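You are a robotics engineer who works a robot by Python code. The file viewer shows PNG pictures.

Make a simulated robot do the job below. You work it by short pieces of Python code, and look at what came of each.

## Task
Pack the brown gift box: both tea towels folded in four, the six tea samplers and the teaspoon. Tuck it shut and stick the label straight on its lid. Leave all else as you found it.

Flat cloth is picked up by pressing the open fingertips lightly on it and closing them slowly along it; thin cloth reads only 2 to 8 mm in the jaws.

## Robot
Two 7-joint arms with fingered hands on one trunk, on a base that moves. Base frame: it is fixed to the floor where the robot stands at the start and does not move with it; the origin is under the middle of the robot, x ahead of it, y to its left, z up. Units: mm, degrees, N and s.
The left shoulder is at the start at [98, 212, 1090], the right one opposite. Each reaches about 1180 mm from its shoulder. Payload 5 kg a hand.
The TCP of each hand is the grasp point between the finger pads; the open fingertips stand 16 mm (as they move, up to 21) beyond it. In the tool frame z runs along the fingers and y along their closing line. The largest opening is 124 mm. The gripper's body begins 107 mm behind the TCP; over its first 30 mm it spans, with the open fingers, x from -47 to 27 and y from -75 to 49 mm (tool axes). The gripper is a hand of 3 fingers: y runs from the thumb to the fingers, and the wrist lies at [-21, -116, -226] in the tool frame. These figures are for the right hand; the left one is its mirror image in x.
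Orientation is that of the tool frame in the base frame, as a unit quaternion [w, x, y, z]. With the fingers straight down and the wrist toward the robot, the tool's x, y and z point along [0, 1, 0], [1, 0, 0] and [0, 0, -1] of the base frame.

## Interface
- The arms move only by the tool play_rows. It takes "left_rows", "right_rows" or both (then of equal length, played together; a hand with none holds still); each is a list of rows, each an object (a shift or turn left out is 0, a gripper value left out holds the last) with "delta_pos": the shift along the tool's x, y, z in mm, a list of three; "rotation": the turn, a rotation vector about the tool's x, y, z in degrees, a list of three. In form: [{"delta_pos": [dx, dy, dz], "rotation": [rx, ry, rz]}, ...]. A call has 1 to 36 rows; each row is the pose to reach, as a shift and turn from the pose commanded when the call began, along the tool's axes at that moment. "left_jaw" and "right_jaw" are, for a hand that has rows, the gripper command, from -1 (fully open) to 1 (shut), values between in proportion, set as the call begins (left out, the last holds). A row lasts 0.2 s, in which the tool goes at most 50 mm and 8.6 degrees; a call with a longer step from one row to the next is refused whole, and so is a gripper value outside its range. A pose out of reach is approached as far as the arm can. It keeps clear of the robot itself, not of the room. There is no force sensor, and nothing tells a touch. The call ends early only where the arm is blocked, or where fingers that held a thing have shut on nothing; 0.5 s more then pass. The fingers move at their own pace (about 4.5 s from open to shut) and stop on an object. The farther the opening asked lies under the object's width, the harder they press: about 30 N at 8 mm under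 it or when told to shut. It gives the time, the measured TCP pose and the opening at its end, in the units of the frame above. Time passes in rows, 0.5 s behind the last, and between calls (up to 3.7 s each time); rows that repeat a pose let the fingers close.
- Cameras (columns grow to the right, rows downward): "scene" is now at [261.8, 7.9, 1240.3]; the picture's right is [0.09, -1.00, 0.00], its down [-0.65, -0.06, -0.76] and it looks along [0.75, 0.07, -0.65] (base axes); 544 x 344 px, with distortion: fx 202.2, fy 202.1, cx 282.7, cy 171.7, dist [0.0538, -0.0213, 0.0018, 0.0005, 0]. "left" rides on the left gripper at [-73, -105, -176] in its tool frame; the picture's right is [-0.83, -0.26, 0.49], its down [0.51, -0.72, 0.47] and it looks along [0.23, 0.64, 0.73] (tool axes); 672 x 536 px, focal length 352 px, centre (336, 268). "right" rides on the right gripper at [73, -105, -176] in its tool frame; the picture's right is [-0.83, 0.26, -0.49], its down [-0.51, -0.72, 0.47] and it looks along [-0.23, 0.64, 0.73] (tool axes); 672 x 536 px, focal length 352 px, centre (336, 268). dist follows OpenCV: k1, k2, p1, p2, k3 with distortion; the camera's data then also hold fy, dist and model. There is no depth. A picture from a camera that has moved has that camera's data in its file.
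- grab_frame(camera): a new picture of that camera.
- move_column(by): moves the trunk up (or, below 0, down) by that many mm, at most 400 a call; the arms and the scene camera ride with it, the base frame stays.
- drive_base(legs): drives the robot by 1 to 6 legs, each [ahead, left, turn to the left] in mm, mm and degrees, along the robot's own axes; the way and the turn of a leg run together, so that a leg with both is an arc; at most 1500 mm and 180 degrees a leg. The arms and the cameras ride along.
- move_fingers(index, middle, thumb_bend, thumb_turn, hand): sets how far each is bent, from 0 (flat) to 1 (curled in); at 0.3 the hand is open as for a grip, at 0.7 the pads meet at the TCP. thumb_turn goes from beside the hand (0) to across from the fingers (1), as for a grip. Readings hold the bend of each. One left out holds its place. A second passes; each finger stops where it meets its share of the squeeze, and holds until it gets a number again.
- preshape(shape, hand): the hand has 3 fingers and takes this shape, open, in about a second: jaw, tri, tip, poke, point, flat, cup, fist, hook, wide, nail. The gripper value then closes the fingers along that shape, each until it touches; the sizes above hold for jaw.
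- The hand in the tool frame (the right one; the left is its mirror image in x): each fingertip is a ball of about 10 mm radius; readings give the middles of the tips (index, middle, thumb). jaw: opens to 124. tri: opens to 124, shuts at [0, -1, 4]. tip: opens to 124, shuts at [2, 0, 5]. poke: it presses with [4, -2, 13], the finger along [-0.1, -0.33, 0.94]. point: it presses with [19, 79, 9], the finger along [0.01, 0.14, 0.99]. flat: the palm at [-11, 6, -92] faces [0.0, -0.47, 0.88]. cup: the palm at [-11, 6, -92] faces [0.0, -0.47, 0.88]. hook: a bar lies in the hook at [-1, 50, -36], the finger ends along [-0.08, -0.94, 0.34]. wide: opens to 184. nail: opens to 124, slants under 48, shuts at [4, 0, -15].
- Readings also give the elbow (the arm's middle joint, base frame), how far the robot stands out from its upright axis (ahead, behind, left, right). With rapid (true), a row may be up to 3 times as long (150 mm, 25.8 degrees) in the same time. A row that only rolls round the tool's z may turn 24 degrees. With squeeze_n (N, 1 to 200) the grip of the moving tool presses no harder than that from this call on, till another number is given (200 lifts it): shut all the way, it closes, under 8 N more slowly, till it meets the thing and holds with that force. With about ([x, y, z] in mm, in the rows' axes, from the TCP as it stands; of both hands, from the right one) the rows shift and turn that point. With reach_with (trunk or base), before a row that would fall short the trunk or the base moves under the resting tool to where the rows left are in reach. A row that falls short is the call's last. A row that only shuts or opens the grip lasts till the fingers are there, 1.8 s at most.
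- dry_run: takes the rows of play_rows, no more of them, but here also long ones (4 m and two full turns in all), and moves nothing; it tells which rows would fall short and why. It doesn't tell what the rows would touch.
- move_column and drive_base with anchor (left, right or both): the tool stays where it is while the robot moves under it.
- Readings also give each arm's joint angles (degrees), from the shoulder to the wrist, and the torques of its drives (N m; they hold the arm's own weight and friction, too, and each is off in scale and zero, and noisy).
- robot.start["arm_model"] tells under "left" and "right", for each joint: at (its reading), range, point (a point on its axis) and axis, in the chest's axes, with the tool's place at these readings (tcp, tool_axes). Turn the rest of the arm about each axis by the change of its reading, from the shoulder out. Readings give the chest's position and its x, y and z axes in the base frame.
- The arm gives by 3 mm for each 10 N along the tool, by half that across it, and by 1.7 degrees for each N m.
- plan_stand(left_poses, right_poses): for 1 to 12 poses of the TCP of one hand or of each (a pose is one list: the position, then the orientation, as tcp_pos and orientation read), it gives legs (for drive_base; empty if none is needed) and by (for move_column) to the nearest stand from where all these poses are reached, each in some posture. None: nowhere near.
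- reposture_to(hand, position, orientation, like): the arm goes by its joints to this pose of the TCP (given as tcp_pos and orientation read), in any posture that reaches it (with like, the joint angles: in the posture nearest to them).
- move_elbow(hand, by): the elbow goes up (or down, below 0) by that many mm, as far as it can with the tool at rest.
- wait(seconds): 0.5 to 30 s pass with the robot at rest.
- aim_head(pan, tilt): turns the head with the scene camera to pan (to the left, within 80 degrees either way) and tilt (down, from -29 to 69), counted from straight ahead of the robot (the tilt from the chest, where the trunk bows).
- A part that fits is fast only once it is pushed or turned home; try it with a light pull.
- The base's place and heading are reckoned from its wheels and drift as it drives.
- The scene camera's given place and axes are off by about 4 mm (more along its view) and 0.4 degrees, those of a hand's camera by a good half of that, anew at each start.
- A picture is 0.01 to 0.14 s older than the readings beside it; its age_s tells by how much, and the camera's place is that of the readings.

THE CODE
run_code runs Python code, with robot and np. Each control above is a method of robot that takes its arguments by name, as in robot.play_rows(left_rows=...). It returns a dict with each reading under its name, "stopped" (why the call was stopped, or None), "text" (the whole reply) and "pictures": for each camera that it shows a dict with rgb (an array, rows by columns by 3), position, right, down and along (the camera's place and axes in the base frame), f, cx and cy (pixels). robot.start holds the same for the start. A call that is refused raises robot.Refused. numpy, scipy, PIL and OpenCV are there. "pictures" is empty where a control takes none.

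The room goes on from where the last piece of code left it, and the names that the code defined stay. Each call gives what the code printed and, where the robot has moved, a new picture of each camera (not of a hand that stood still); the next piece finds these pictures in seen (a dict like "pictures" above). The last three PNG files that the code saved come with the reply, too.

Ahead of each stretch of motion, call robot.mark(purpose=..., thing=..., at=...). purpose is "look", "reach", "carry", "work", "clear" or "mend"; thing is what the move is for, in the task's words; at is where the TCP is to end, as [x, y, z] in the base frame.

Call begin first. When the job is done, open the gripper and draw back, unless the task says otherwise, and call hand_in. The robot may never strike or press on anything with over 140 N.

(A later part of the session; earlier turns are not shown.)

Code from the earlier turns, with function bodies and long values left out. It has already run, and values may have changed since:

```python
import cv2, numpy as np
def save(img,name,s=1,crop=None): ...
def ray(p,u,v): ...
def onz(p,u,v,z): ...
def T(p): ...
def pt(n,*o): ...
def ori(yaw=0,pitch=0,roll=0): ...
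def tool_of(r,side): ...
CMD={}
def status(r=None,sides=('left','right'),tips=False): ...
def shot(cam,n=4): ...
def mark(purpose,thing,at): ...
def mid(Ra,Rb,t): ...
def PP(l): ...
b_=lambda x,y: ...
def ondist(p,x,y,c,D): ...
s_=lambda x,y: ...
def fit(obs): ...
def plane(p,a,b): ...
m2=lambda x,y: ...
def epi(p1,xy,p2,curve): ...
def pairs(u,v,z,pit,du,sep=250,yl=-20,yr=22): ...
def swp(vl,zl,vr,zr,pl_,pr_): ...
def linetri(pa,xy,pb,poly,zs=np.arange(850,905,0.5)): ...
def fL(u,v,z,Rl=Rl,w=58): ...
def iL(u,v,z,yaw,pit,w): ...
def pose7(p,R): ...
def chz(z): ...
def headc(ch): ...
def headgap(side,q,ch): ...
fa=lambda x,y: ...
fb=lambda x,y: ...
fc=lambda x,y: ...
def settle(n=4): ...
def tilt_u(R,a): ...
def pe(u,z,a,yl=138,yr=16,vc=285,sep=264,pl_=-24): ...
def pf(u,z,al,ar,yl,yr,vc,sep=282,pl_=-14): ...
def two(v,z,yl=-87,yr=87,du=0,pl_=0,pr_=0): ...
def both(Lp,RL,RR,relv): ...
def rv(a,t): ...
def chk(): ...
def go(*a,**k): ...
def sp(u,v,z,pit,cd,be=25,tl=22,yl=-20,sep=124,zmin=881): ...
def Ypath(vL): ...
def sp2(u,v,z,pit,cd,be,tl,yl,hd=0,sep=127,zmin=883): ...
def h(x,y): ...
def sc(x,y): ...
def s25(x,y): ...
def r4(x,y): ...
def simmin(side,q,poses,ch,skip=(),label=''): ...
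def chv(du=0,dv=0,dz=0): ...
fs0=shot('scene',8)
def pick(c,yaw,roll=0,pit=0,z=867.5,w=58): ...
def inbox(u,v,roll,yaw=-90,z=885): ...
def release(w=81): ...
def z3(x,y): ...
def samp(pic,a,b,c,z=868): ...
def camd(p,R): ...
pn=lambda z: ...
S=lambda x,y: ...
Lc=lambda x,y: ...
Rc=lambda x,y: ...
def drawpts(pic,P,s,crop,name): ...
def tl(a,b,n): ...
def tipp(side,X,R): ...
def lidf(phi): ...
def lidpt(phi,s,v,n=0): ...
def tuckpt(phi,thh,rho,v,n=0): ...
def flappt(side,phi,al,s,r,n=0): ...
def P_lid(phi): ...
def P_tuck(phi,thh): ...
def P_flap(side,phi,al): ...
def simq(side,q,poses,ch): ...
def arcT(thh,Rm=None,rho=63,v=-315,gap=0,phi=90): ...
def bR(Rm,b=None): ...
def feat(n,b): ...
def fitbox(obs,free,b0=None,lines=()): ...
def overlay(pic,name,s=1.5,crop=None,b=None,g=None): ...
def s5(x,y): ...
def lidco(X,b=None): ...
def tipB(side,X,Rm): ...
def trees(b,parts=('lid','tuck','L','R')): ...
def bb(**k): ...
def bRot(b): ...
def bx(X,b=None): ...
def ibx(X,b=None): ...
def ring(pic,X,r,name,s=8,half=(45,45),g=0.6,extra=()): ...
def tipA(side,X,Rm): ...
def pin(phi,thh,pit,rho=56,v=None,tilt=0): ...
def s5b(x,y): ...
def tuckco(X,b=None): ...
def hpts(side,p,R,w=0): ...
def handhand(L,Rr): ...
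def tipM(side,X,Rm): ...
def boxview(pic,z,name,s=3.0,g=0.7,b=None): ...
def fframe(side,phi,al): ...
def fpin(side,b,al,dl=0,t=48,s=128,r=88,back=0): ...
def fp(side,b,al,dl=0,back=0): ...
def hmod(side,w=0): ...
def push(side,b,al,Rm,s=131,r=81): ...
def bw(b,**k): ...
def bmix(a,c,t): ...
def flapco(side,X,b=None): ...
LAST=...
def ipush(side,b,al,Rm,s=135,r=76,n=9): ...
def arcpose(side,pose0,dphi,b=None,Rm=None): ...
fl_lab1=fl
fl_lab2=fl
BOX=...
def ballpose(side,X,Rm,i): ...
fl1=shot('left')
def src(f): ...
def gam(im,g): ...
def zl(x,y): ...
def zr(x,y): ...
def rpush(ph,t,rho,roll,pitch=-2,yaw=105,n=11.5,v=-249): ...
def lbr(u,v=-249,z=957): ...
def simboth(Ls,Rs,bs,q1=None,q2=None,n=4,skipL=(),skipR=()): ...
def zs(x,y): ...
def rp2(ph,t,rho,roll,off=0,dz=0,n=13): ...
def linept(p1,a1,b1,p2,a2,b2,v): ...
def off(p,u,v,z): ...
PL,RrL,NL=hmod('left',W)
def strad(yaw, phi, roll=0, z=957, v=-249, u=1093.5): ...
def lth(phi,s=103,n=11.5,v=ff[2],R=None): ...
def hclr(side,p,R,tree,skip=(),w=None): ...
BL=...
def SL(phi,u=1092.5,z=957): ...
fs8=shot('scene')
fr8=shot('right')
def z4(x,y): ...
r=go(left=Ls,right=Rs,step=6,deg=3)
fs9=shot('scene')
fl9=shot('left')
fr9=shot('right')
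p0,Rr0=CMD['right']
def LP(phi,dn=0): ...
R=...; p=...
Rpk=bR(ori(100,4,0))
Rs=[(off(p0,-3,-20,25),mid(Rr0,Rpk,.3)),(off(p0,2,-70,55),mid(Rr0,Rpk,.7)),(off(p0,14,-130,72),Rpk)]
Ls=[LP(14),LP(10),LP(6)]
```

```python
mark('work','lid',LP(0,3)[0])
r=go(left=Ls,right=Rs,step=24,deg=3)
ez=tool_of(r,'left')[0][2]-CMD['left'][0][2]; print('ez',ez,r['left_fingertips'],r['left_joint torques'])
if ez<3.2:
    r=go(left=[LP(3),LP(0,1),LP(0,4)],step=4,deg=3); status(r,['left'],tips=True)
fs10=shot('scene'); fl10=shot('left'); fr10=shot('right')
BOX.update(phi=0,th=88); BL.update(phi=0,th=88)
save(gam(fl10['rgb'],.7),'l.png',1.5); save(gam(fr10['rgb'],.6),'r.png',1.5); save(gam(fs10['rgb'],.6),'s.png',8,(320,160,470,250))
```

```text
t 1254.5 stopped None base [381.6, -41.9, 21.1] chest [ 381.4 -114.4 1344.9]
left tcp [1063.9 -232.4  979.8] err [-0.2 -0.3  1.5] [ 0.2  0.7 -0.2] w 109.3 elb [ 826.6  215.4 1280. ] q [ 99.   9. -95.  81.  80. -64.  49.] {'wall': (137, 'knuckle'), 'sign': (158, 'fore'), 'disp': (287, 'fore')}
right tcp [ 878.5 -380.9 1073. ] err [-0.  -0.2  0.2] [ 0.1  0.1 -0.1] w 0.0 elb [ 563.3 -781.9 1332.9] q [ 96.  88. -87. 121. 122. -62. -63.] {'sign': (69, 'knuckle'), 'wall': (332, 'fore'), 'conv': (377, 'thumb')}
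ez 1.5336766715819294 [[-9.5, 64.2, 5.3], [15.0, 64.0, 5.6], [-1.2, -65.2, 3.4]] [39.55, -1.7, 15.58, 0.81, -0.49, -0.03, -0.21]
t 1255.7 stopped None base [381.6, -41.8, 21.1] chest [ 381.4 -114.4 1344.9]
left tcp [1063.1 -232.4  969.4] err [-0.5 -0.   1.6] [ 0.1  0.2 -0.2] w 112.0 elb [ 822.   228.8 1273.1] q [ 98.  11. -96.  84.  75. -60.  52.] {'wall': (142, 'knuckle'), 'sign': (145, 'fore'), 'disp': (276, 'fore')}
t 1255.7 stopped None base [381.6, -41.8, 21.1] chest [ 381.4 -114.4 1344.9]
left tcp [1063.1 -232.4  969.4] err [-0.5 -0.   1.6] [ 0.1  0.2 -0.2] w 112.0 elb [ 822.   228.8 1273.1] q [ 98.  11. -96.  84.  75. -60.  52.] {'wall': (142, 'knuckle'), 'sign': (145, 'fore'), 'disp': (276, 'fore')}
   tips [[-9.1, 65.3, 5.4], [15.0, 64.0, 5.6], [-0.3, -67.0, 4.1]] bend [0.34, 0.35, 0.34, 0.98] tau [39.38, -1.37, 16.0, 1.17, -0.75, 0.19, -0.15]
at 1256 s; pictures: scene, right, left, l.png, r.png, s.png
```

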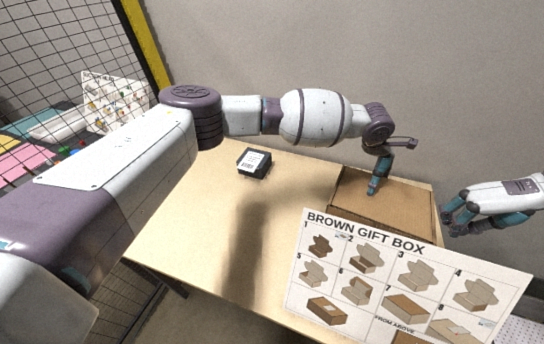

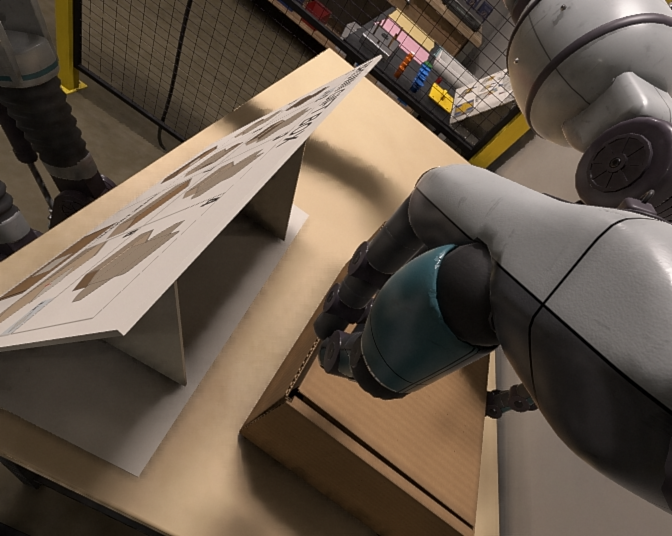

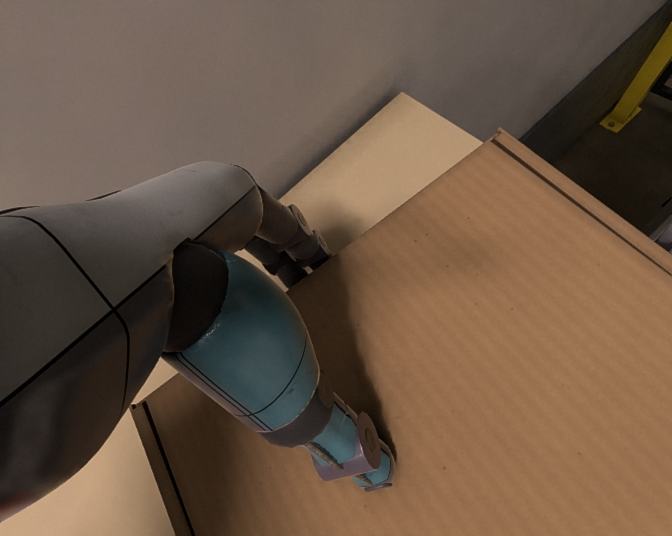

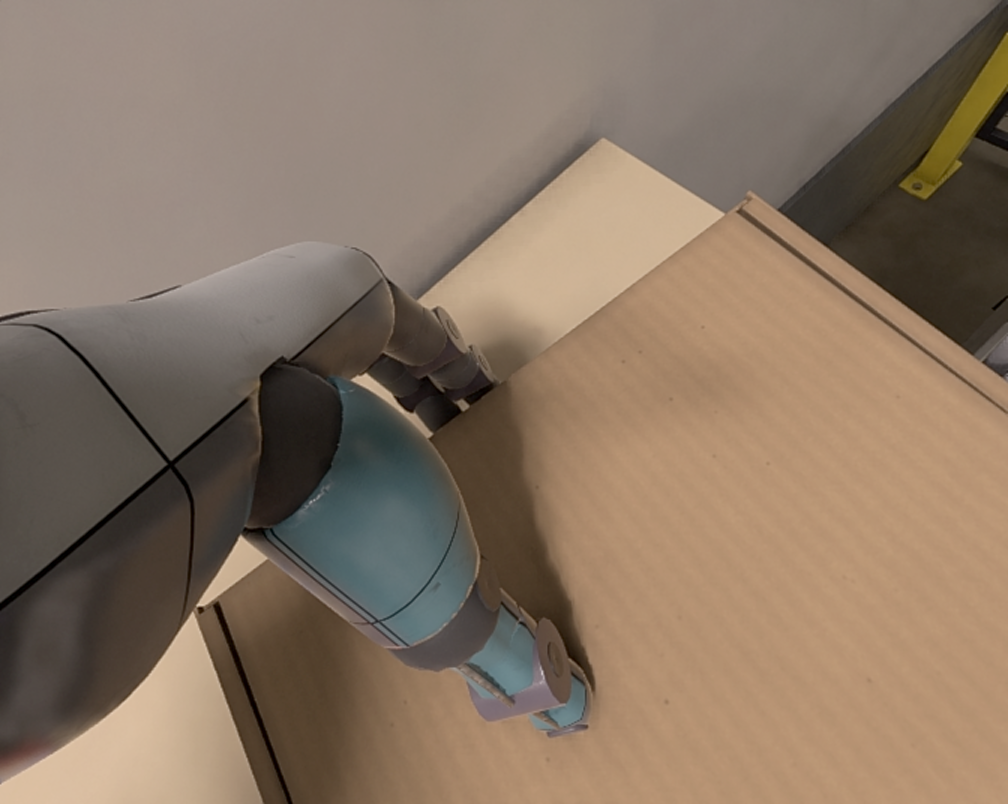

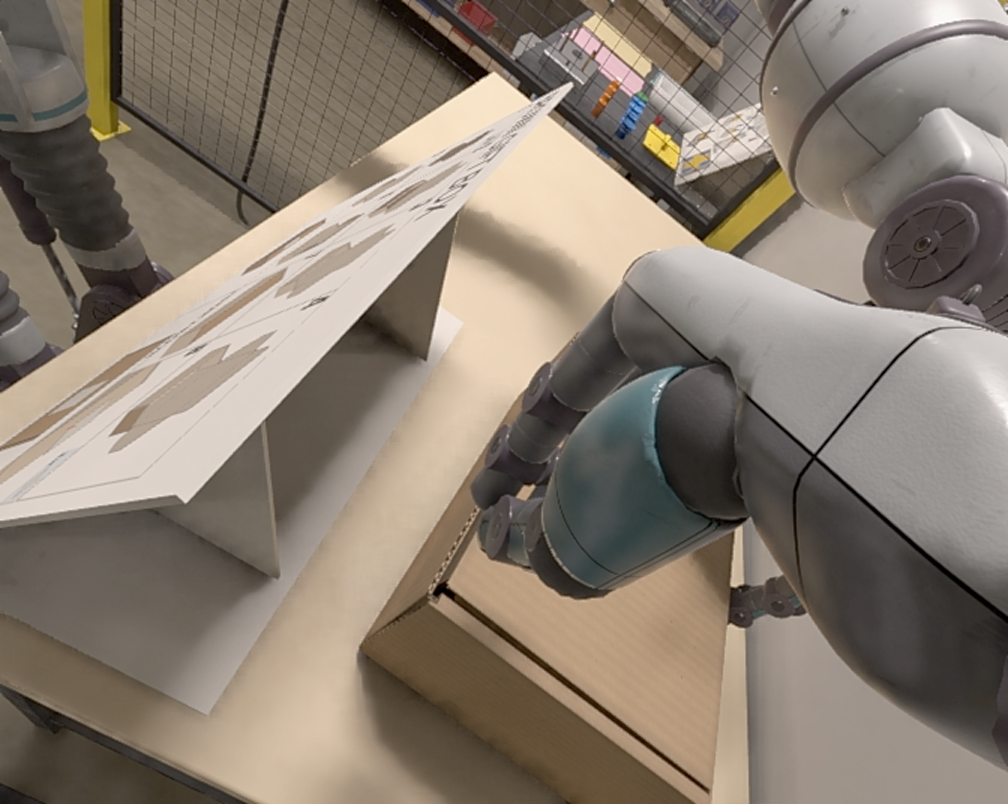

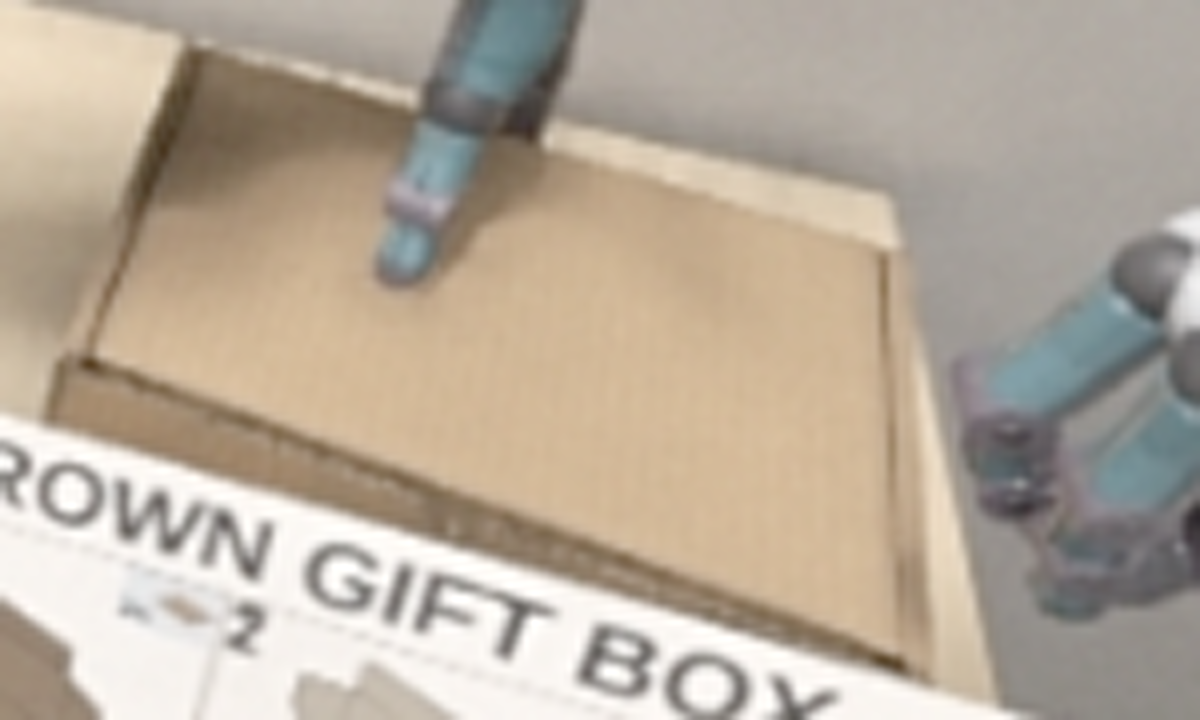

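```python
fr10=shot('right',8); fl10=shot('left',8)
save(gam(fr10['rgb'],.55),'r.png',7,(240,330,420,470))
save(gam(fl10['rgb'],.7),'l.png',5,(450,100,672,300))
p,R=tool_of(LAST,'left'); print([np.round(ibx(p+R@np.array(t),BL),1) for t in LAST['left_fingertips']])
```

```text
[array([1095. , -252.8,  947.6]), array([1098.5, -229.4,  943. ]), array([ 974.7, -210.9,  984.6])]
at 1256 s; pictures: r.png, l.png
```

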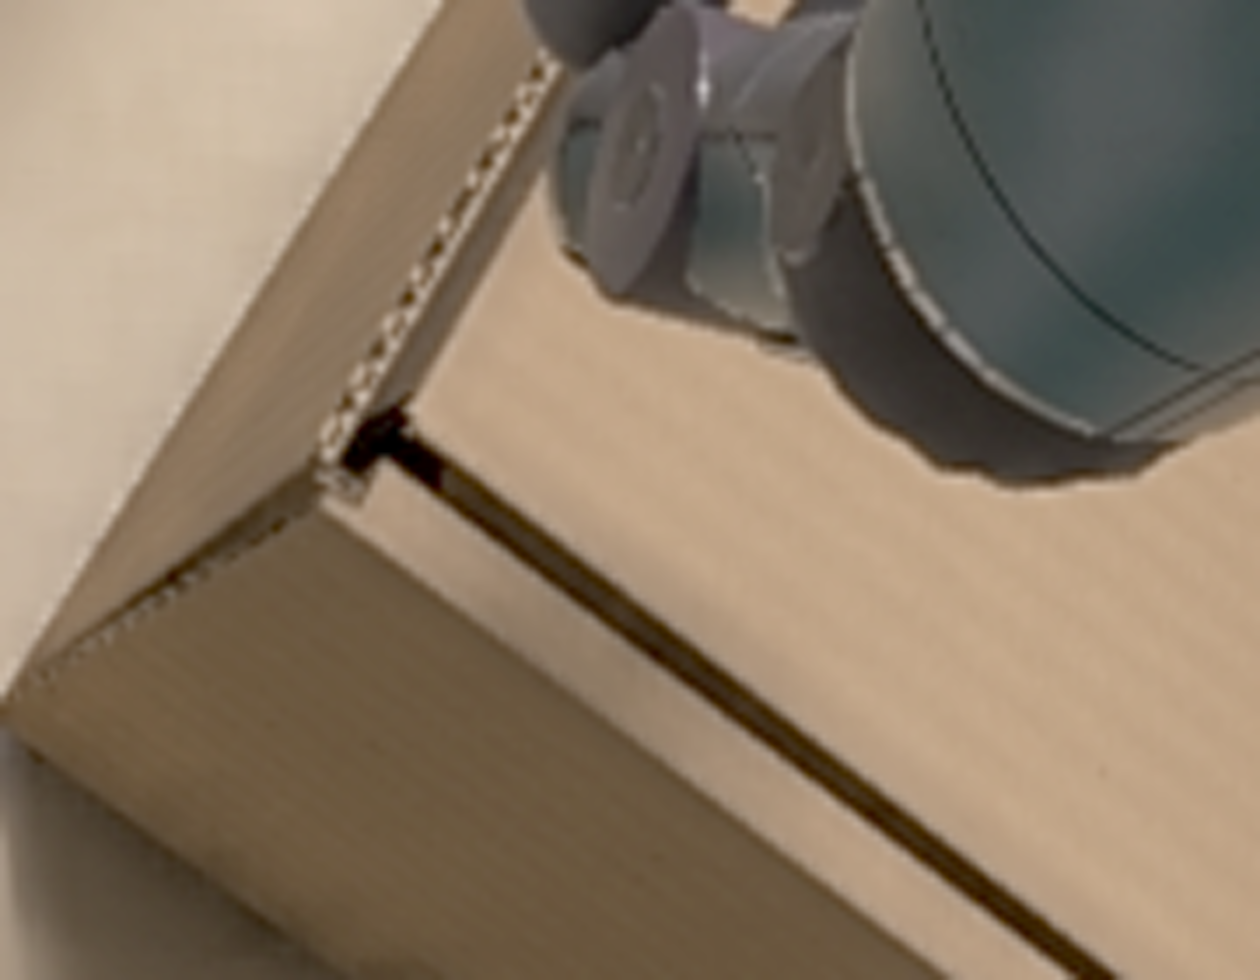

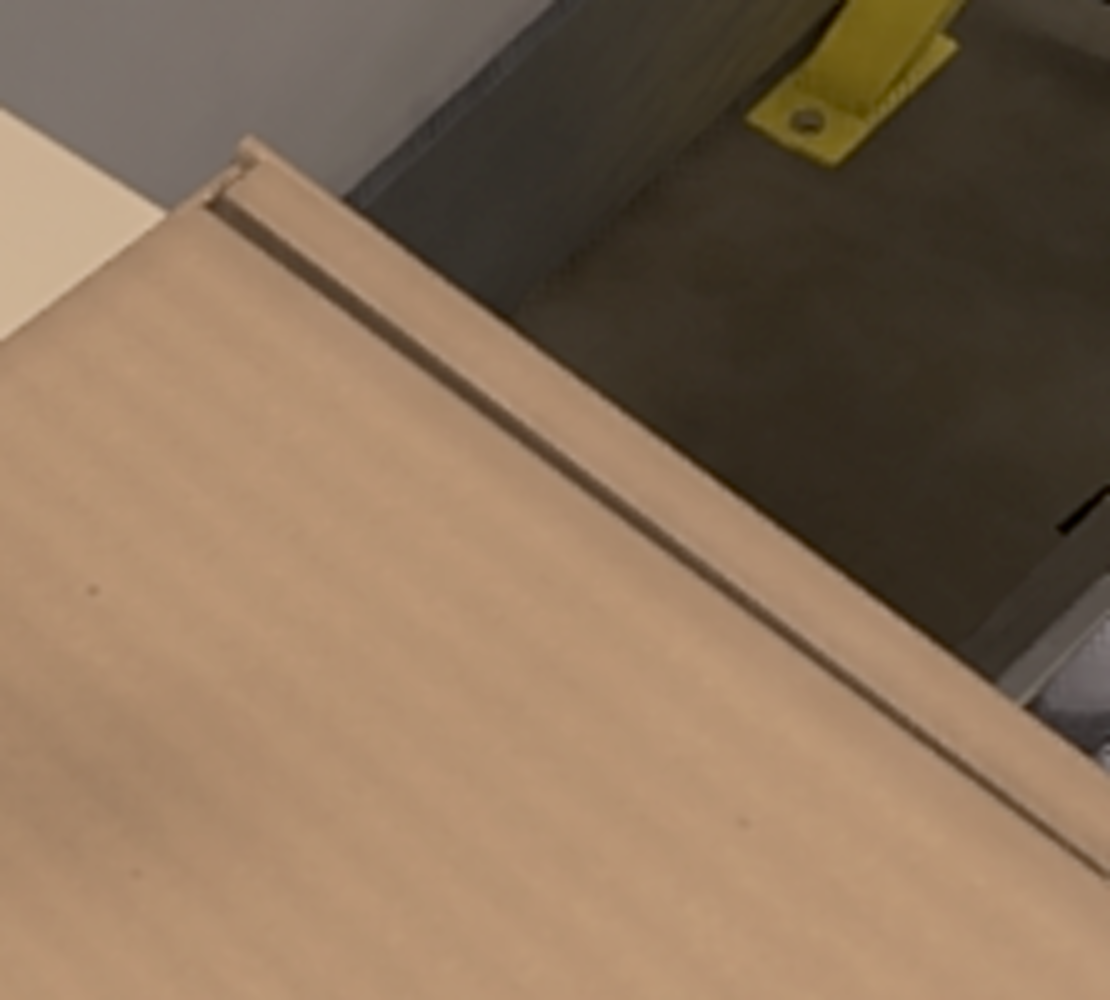

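```python
r=go(left=[LP(0,9.5)],step=3,deg=3); status(r,['left'],tips=True)
fl11=shot('left'); fr11=shot('right')
save(gam(fr11['rgb'],.55),'r.png',7,(240,330,420,470))
save(gam(fl11['rgb'],.7),'l.png',5,(450,100,672,300))
p,R=tool_of(LAST,'left'); print([np.round(ibx(p+R@np.array(t),BL),1) for t in LAST['left_fingertips']])
```

```text
t 1256.5 stopped None base [381.6, -41.9, 21.0] chest [ 381.1 -114.5 1345.1]
left tcp [1062.9 -232.7  963.3] err [-0.7 -0.3  1. ] [ 0.1  0.2 -0.2] w 109.4 elb [ 822.9  227.4 1274.2] q [ 98.  11. -97.  84.  75. -60.  52.] {'sign': (142, 'fore'), 'wall': (143, 'knuckle'), 'disp': (273, 'fore')}
t 1256.5 stopped None base [381.6, -41.9, 21.0] chest [ 381.1 -114.5 1345.1]
left tcp [1062.9 -232.7  963.3] err [-0.7 -0.3  1. ] [ 0.1  0.2 -0.2] w 109.4 elb [ 822.9  227.4 1274.2] q [ 98.  11. -97.  84.  75. -60.  52.] {'sign': (142, 'fore'), 'wall': (143, 'knuckle'), 'disp': (273, 'fore')}
   tips [[-9.1, 65.3, 5.4], [15.0, 64.0, 5.6], [-0.1, -67.6, 2.7]] bend [0.34, 0.35, 0.35, 0.98] tau [40.19, -0.25, 16.19, 0.97, -0.91, 0.46, -0.17]
[array([1094.7, -253.1,  941.5]), array([1098.3, -229.6,  936.9]), array([ 974.4, -210.6,  980. ])]
at 1256 s; pictures: scene, left, r.png, l.png
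```

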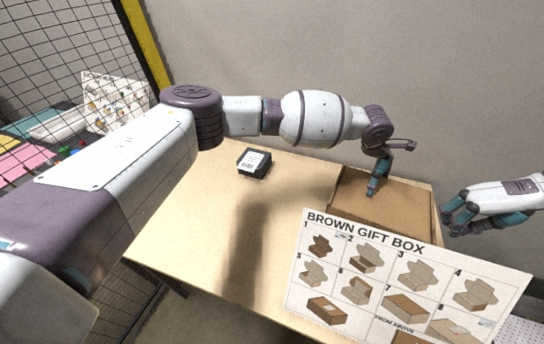

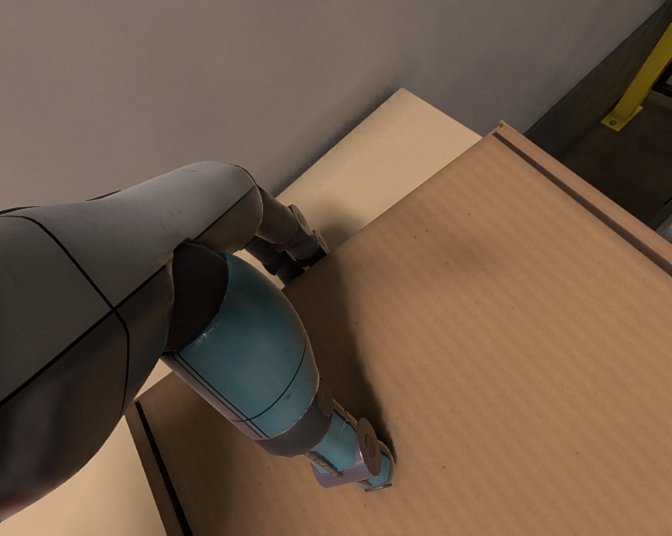

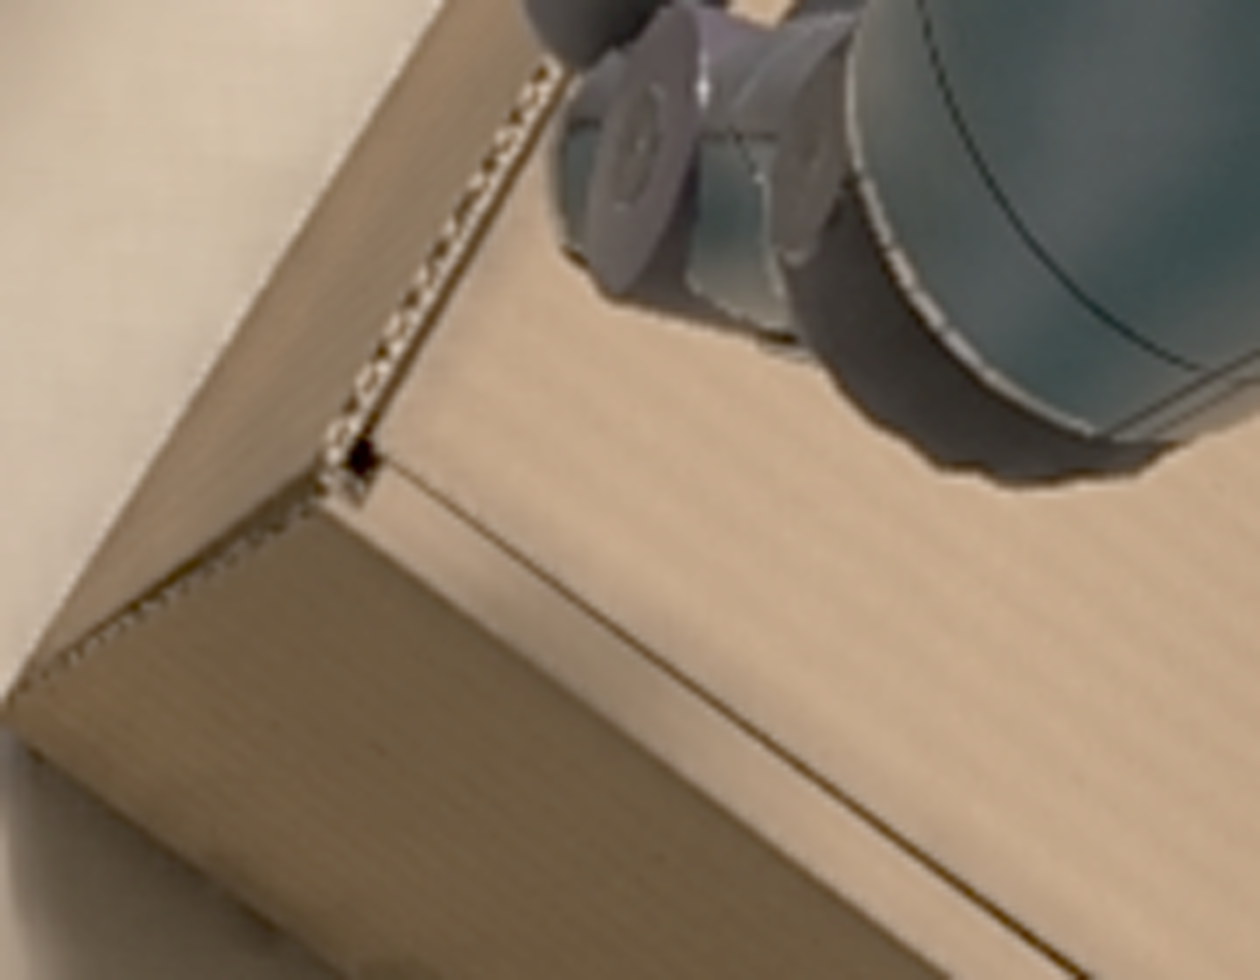

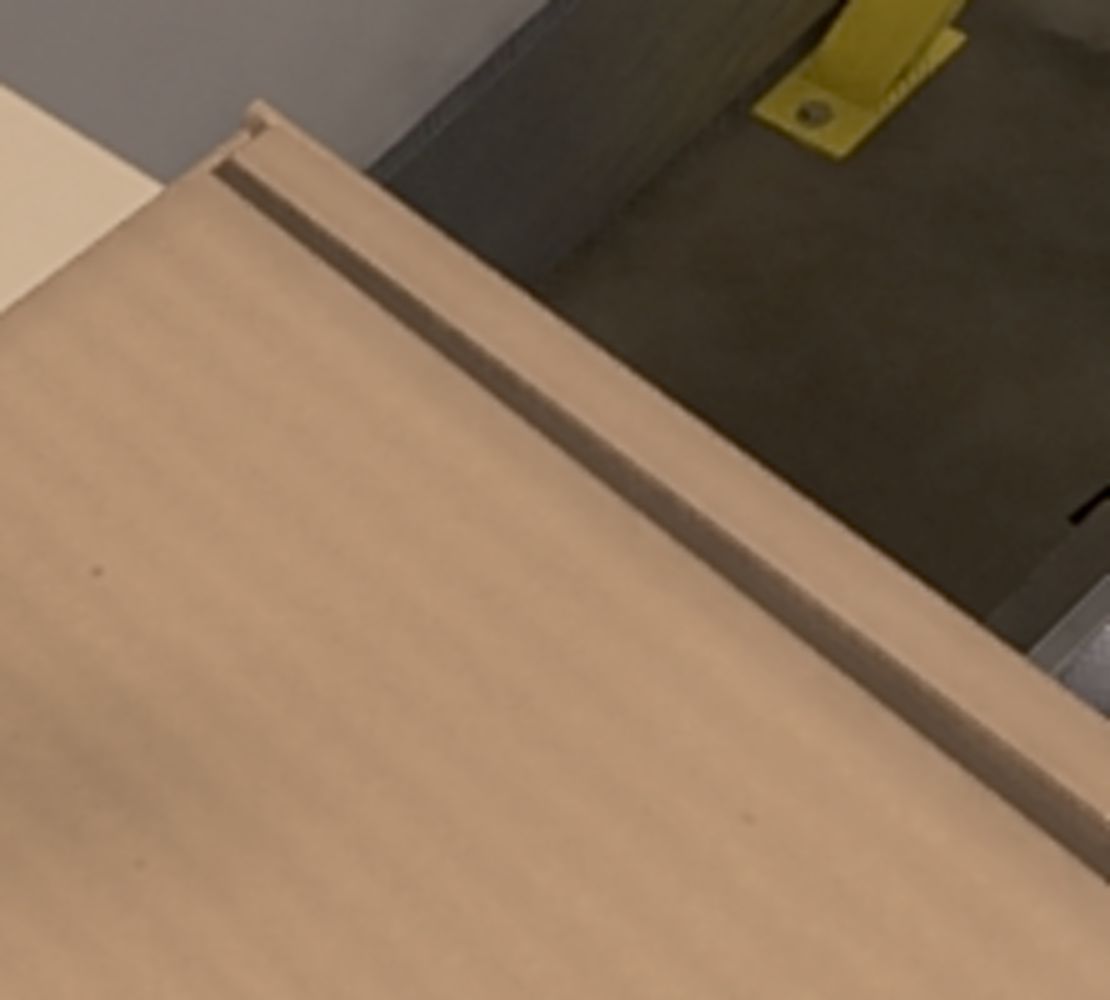

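```python
save(gam(fl_lab1['rgb'],.7),'a.png',1.5); save(gam(fl_lab2['rgb'],.7),'b.png',1.5); save(gam(fl1['rgb'],.6),'c.png',6,(0,20,190,200))
for f in (fl_lab1,fl_lab2,fl1): print(T(np.array(f['position'])))
```

```text
[ 954.9  -97.8 1280.9]
[ 931.6  -95.4 1237.7]
[ 931.6  -95.4 1237.7]
at 1256 s; pictures: a.png, b.png, c.png
```

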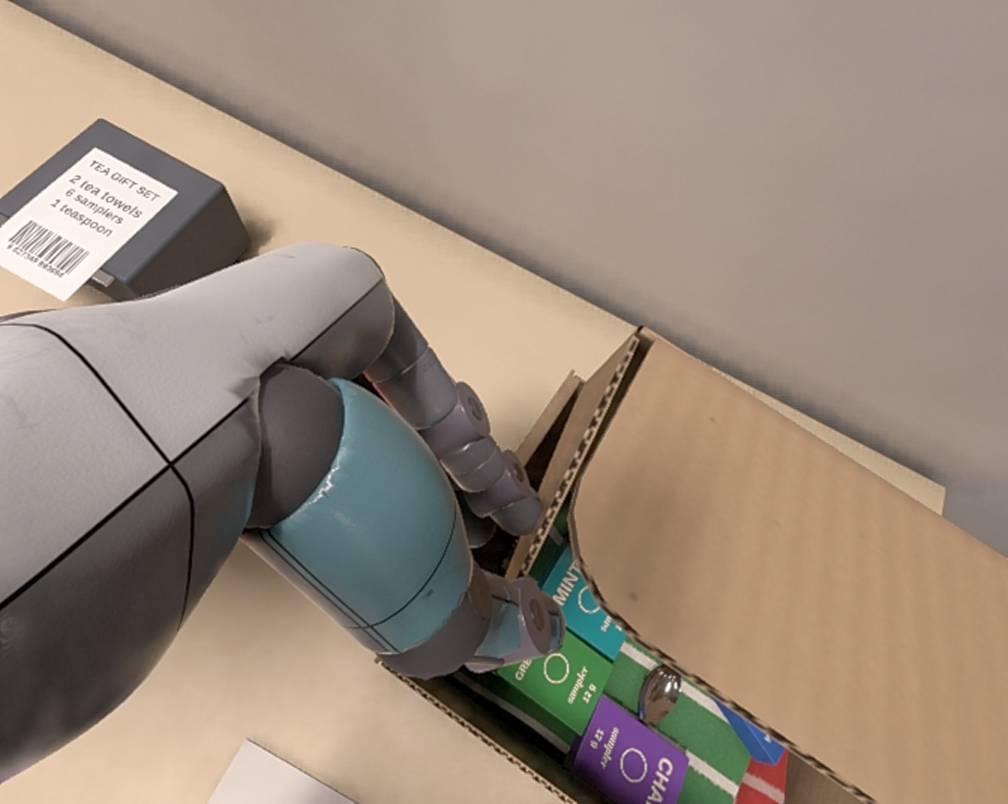

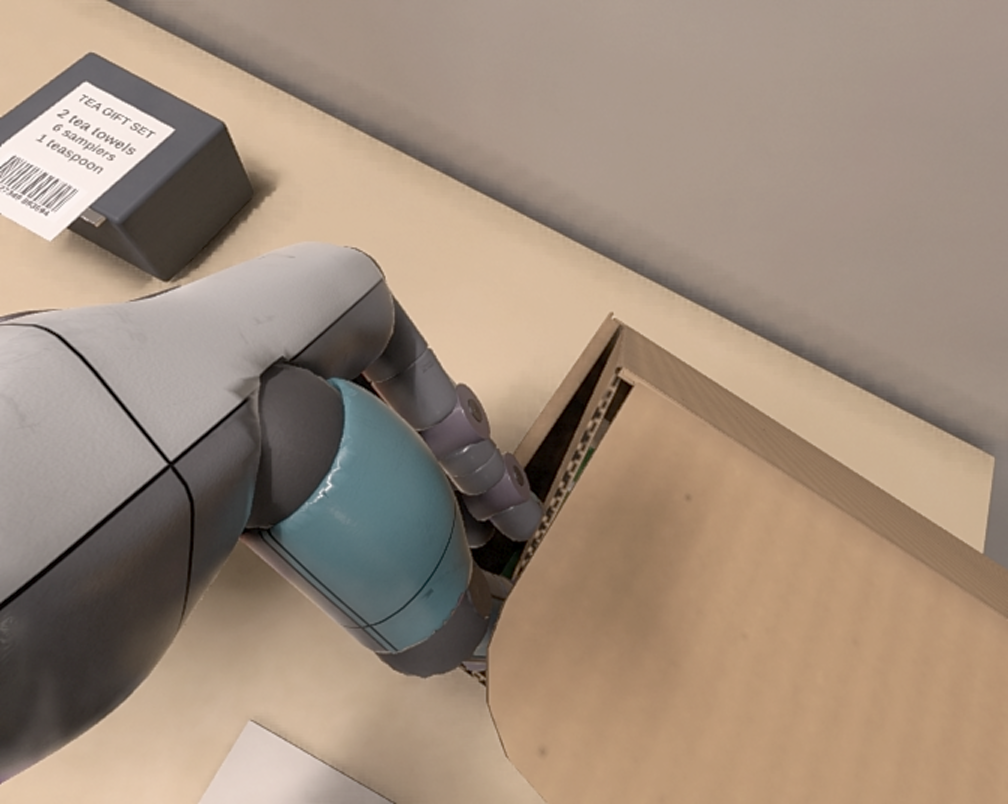

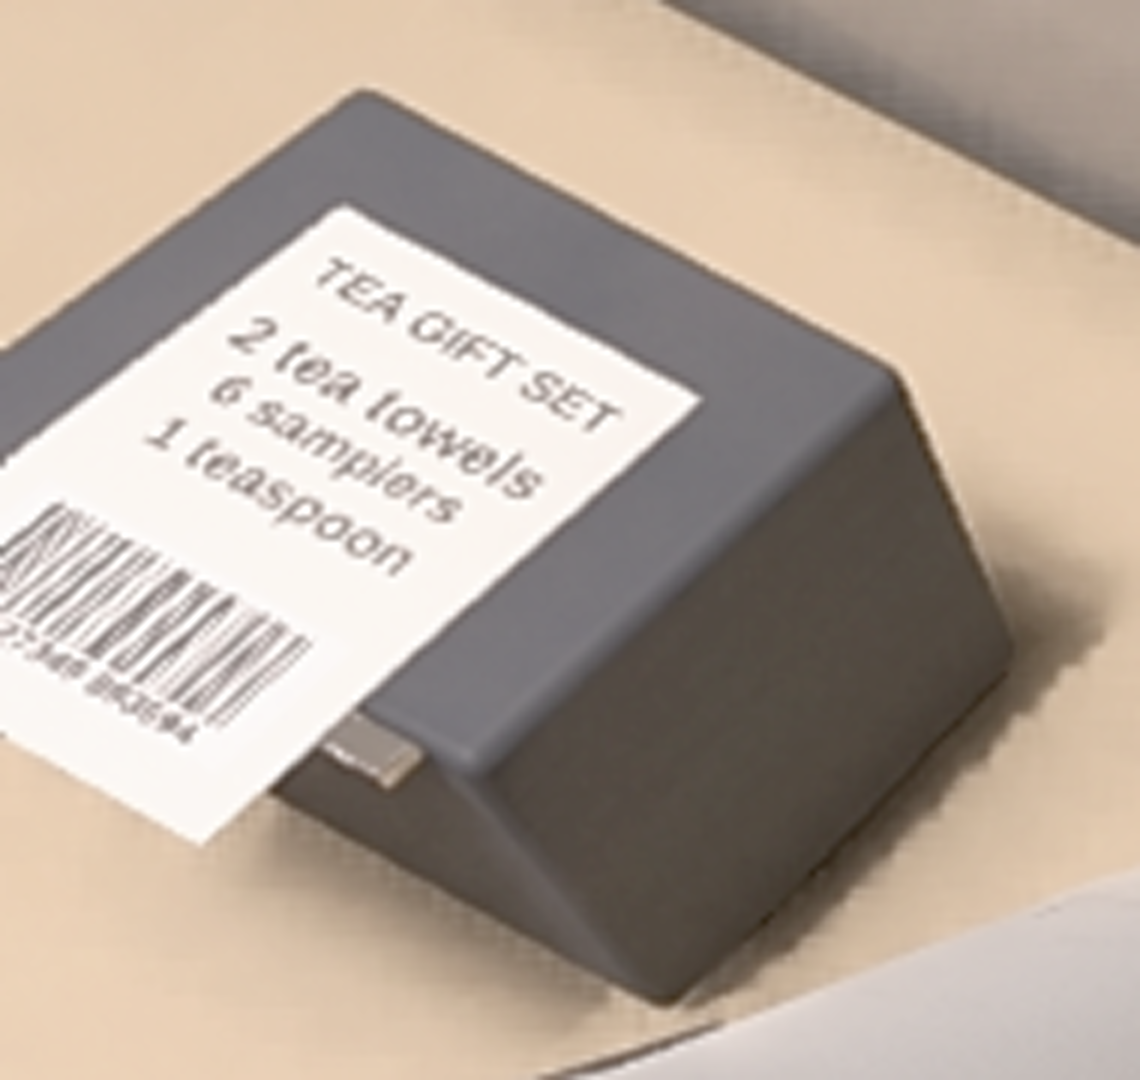

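```python
fs11=shot('scene',12)
save(gam(fs11['rgb'],.9),'s.png',16,(225,138,285,188))
def c6(x,y): return (x/6-.5,20+y/6-.5)
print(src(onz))
for n,xy in (('nearbot',(668,1008)),('farbot',(1014,662))):
    o,d=ray(fl1,*c6(*xy)); o=T(o); d=T(d); print(n,o+d*(850-o[2])/d[2])
import glob
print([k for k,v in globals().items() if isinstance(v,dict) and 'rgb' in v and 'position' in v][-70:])
save(fs11['rgb'],'s2.png',5,(270,200,544,344))
```

```text
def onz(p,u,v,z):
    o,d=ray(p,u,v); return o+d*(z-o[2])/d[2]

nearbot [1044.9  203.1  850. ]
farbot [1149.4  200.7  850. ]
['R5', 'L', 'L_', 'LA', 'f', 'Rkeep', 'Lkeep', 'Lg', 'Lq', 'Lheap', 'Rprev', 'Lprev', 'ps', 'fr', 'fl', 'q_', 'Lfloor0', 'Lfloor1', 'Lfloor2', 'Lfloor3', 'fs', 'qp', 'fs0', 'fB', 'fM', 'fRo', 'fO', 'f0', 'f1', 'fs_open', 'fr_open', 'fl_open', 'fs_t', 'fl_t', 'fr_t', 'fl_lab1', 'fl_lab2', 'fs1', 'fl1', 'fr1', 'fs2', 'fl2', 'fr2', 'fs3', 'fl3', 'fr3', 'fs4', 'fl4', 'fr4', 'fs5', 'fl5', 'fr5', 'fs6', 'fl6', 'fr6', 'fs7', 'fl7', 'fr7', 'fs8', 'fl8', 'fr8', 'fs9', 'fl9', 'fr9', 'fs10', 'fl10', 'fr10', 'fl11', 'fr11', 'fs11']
at 1256 s; pictures: s.png, s2.png
```

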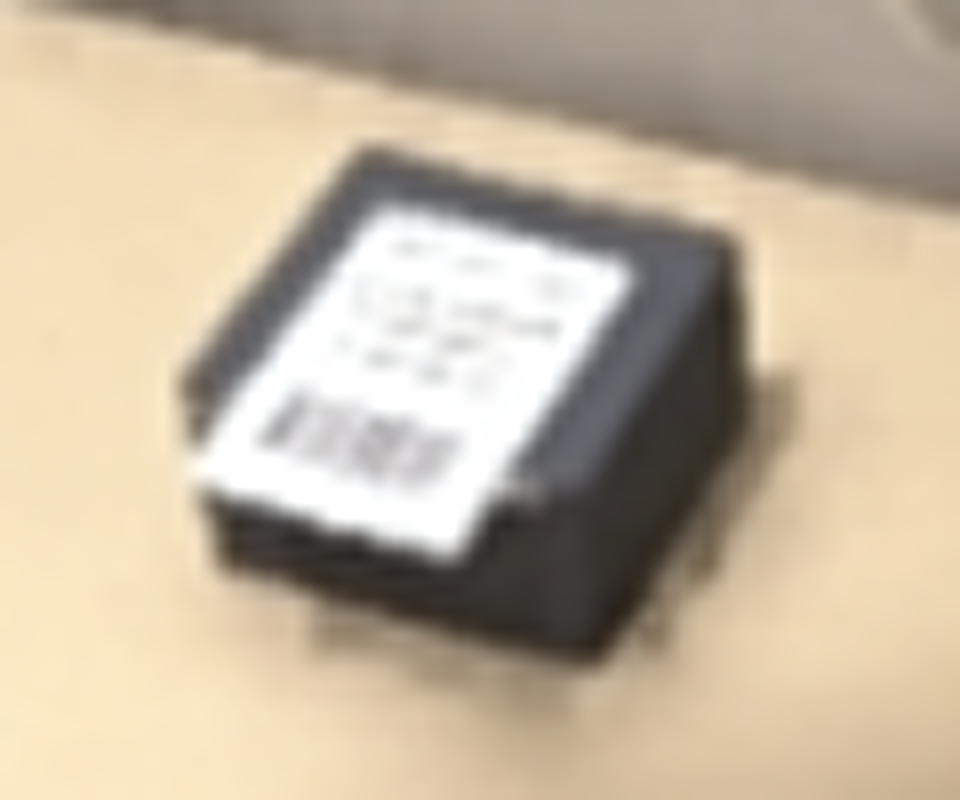

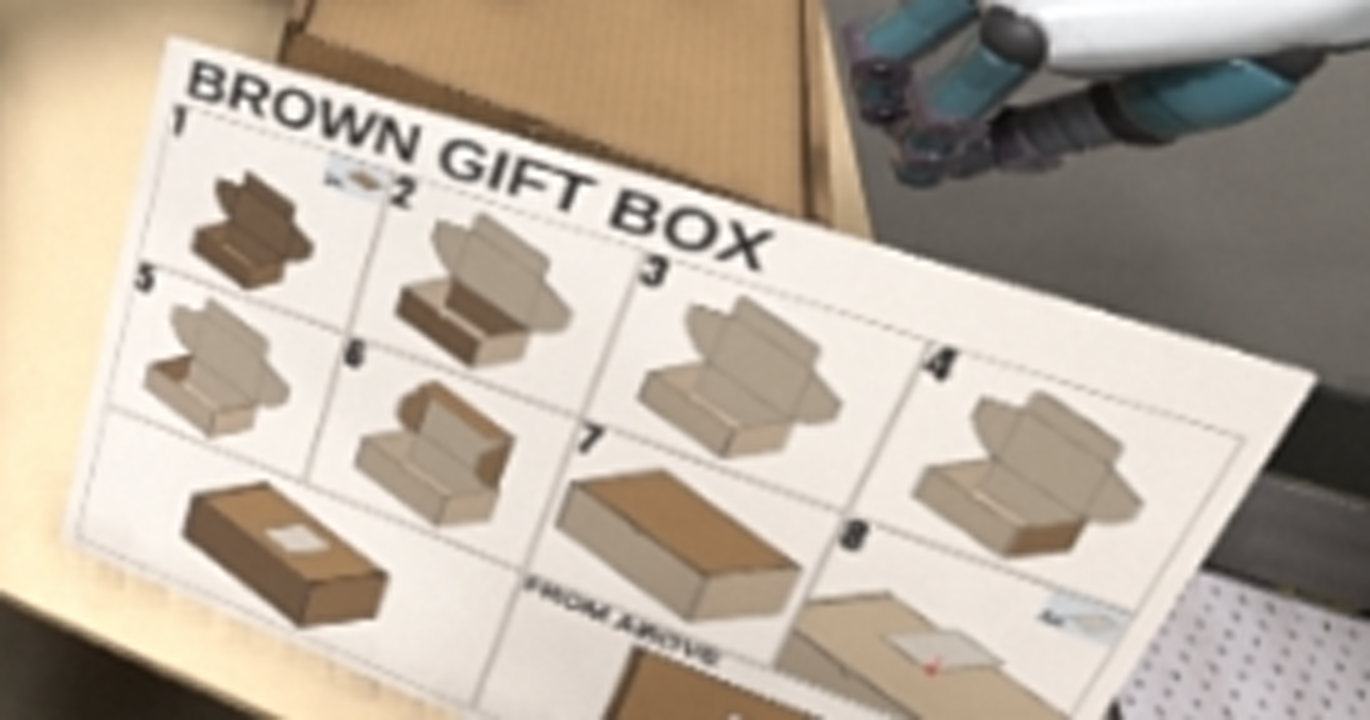

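```python
def s16(x,y): return (225+x/16-.5,138+y/16-.5)
LC={}
for n,a,c in (('farL',(341,205),(385,197)),('farR',(705,398),(636,260)),('nearR',(200,848),(458,565)),('dFarL',(365,85),(368,143)),('dFarR',(897,372),(740,238)),('dNearR',(478,773),(575,492)),('dNearBot',(668,1008),(600,662)),('bar',(395,785),(535,495))):
    LC[n]=pt(n,(fl1,*c6(*a)),(fs11,*s16(*c)))
for z in (924,927,930):
    print(z,[np.round(T(onz(fl1,*c6(*a),z)),1) for a in ((341,205),(705,398),(200,848),(478,773),(418,745),(385,780))],np.round(T(onz(fs11,*s16(190,482),z)),1))
st=robot.start['pictures']['scene']; save(st['rgb'],'a.png',2)
for k in ('fs0','ps','fs_open'):
    print(k,globals()[k]['rgb'].shape,T(np.array(globals()[k]['position'])))
save(fs0['rgb'],'b.png',2)
```

```text
farL [1122.1  289.   935.5] [2.7, 2.7]
farR [1121.5  213.6  935.3] [2.4, 2.4]
nearR [1007.7  214.5  930.8] [0.8, 0.8]
dFarL [1147.1  307.2  932.8] [1.2, 1.2]
dFarR [1145.1  193.3  932.2] [0.8, 0.8]
dNearR [1043.   198.   926.5] [1.2, 1.2]
dNearBot [1042.   194.6  863.8] [1.9, 1.9]
bar [1034.   204.3  930.2] [2.3, 2.3]
924 [array([1126.6,  299.9,  924. ]), array([1126.2,  222.1,  924. ]), array([1009.8,  222.4,  924. ]), array([1043. ,  198.8,  924. ]), array([1042.4,  209.9,  924. ]), array([1034.4,  209.3,  924. ])] [1016.7  294.8  924. ]
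927 [array([1124.8,  296.1,  927. ]), array([1124.3,  219.1,  927. ]), array([1009.1,  219.4,  927. ]), array([1042.,  196.,  927.]), array([1041.3,  207. ,  927. ]), array([1033.4,  206.4,  927. ])] [1014.1  292.8  927. ]
930 [array([1122.9,  292.3,  930. ]), array([1122.4,  216.1,  930. ]), array([1008.4,  216.3,  930. ]), array([1040.9,  193.2,  930. ]), array([1040.3,  204.1,  930. ]), array([1032.4,  203.4,  930. ])] [1011.6  290.9  930. ]
fs0 (344, 544, 3) [ 446.2    4.5 1505.6]
ps (344, 544, 3) [ 170.3  -42.2 1505.5]
fs_open (344, 544, 3) [ 515.6  -79.6 1505.8]
at 1256 s; pictures: a.png, b.png
```

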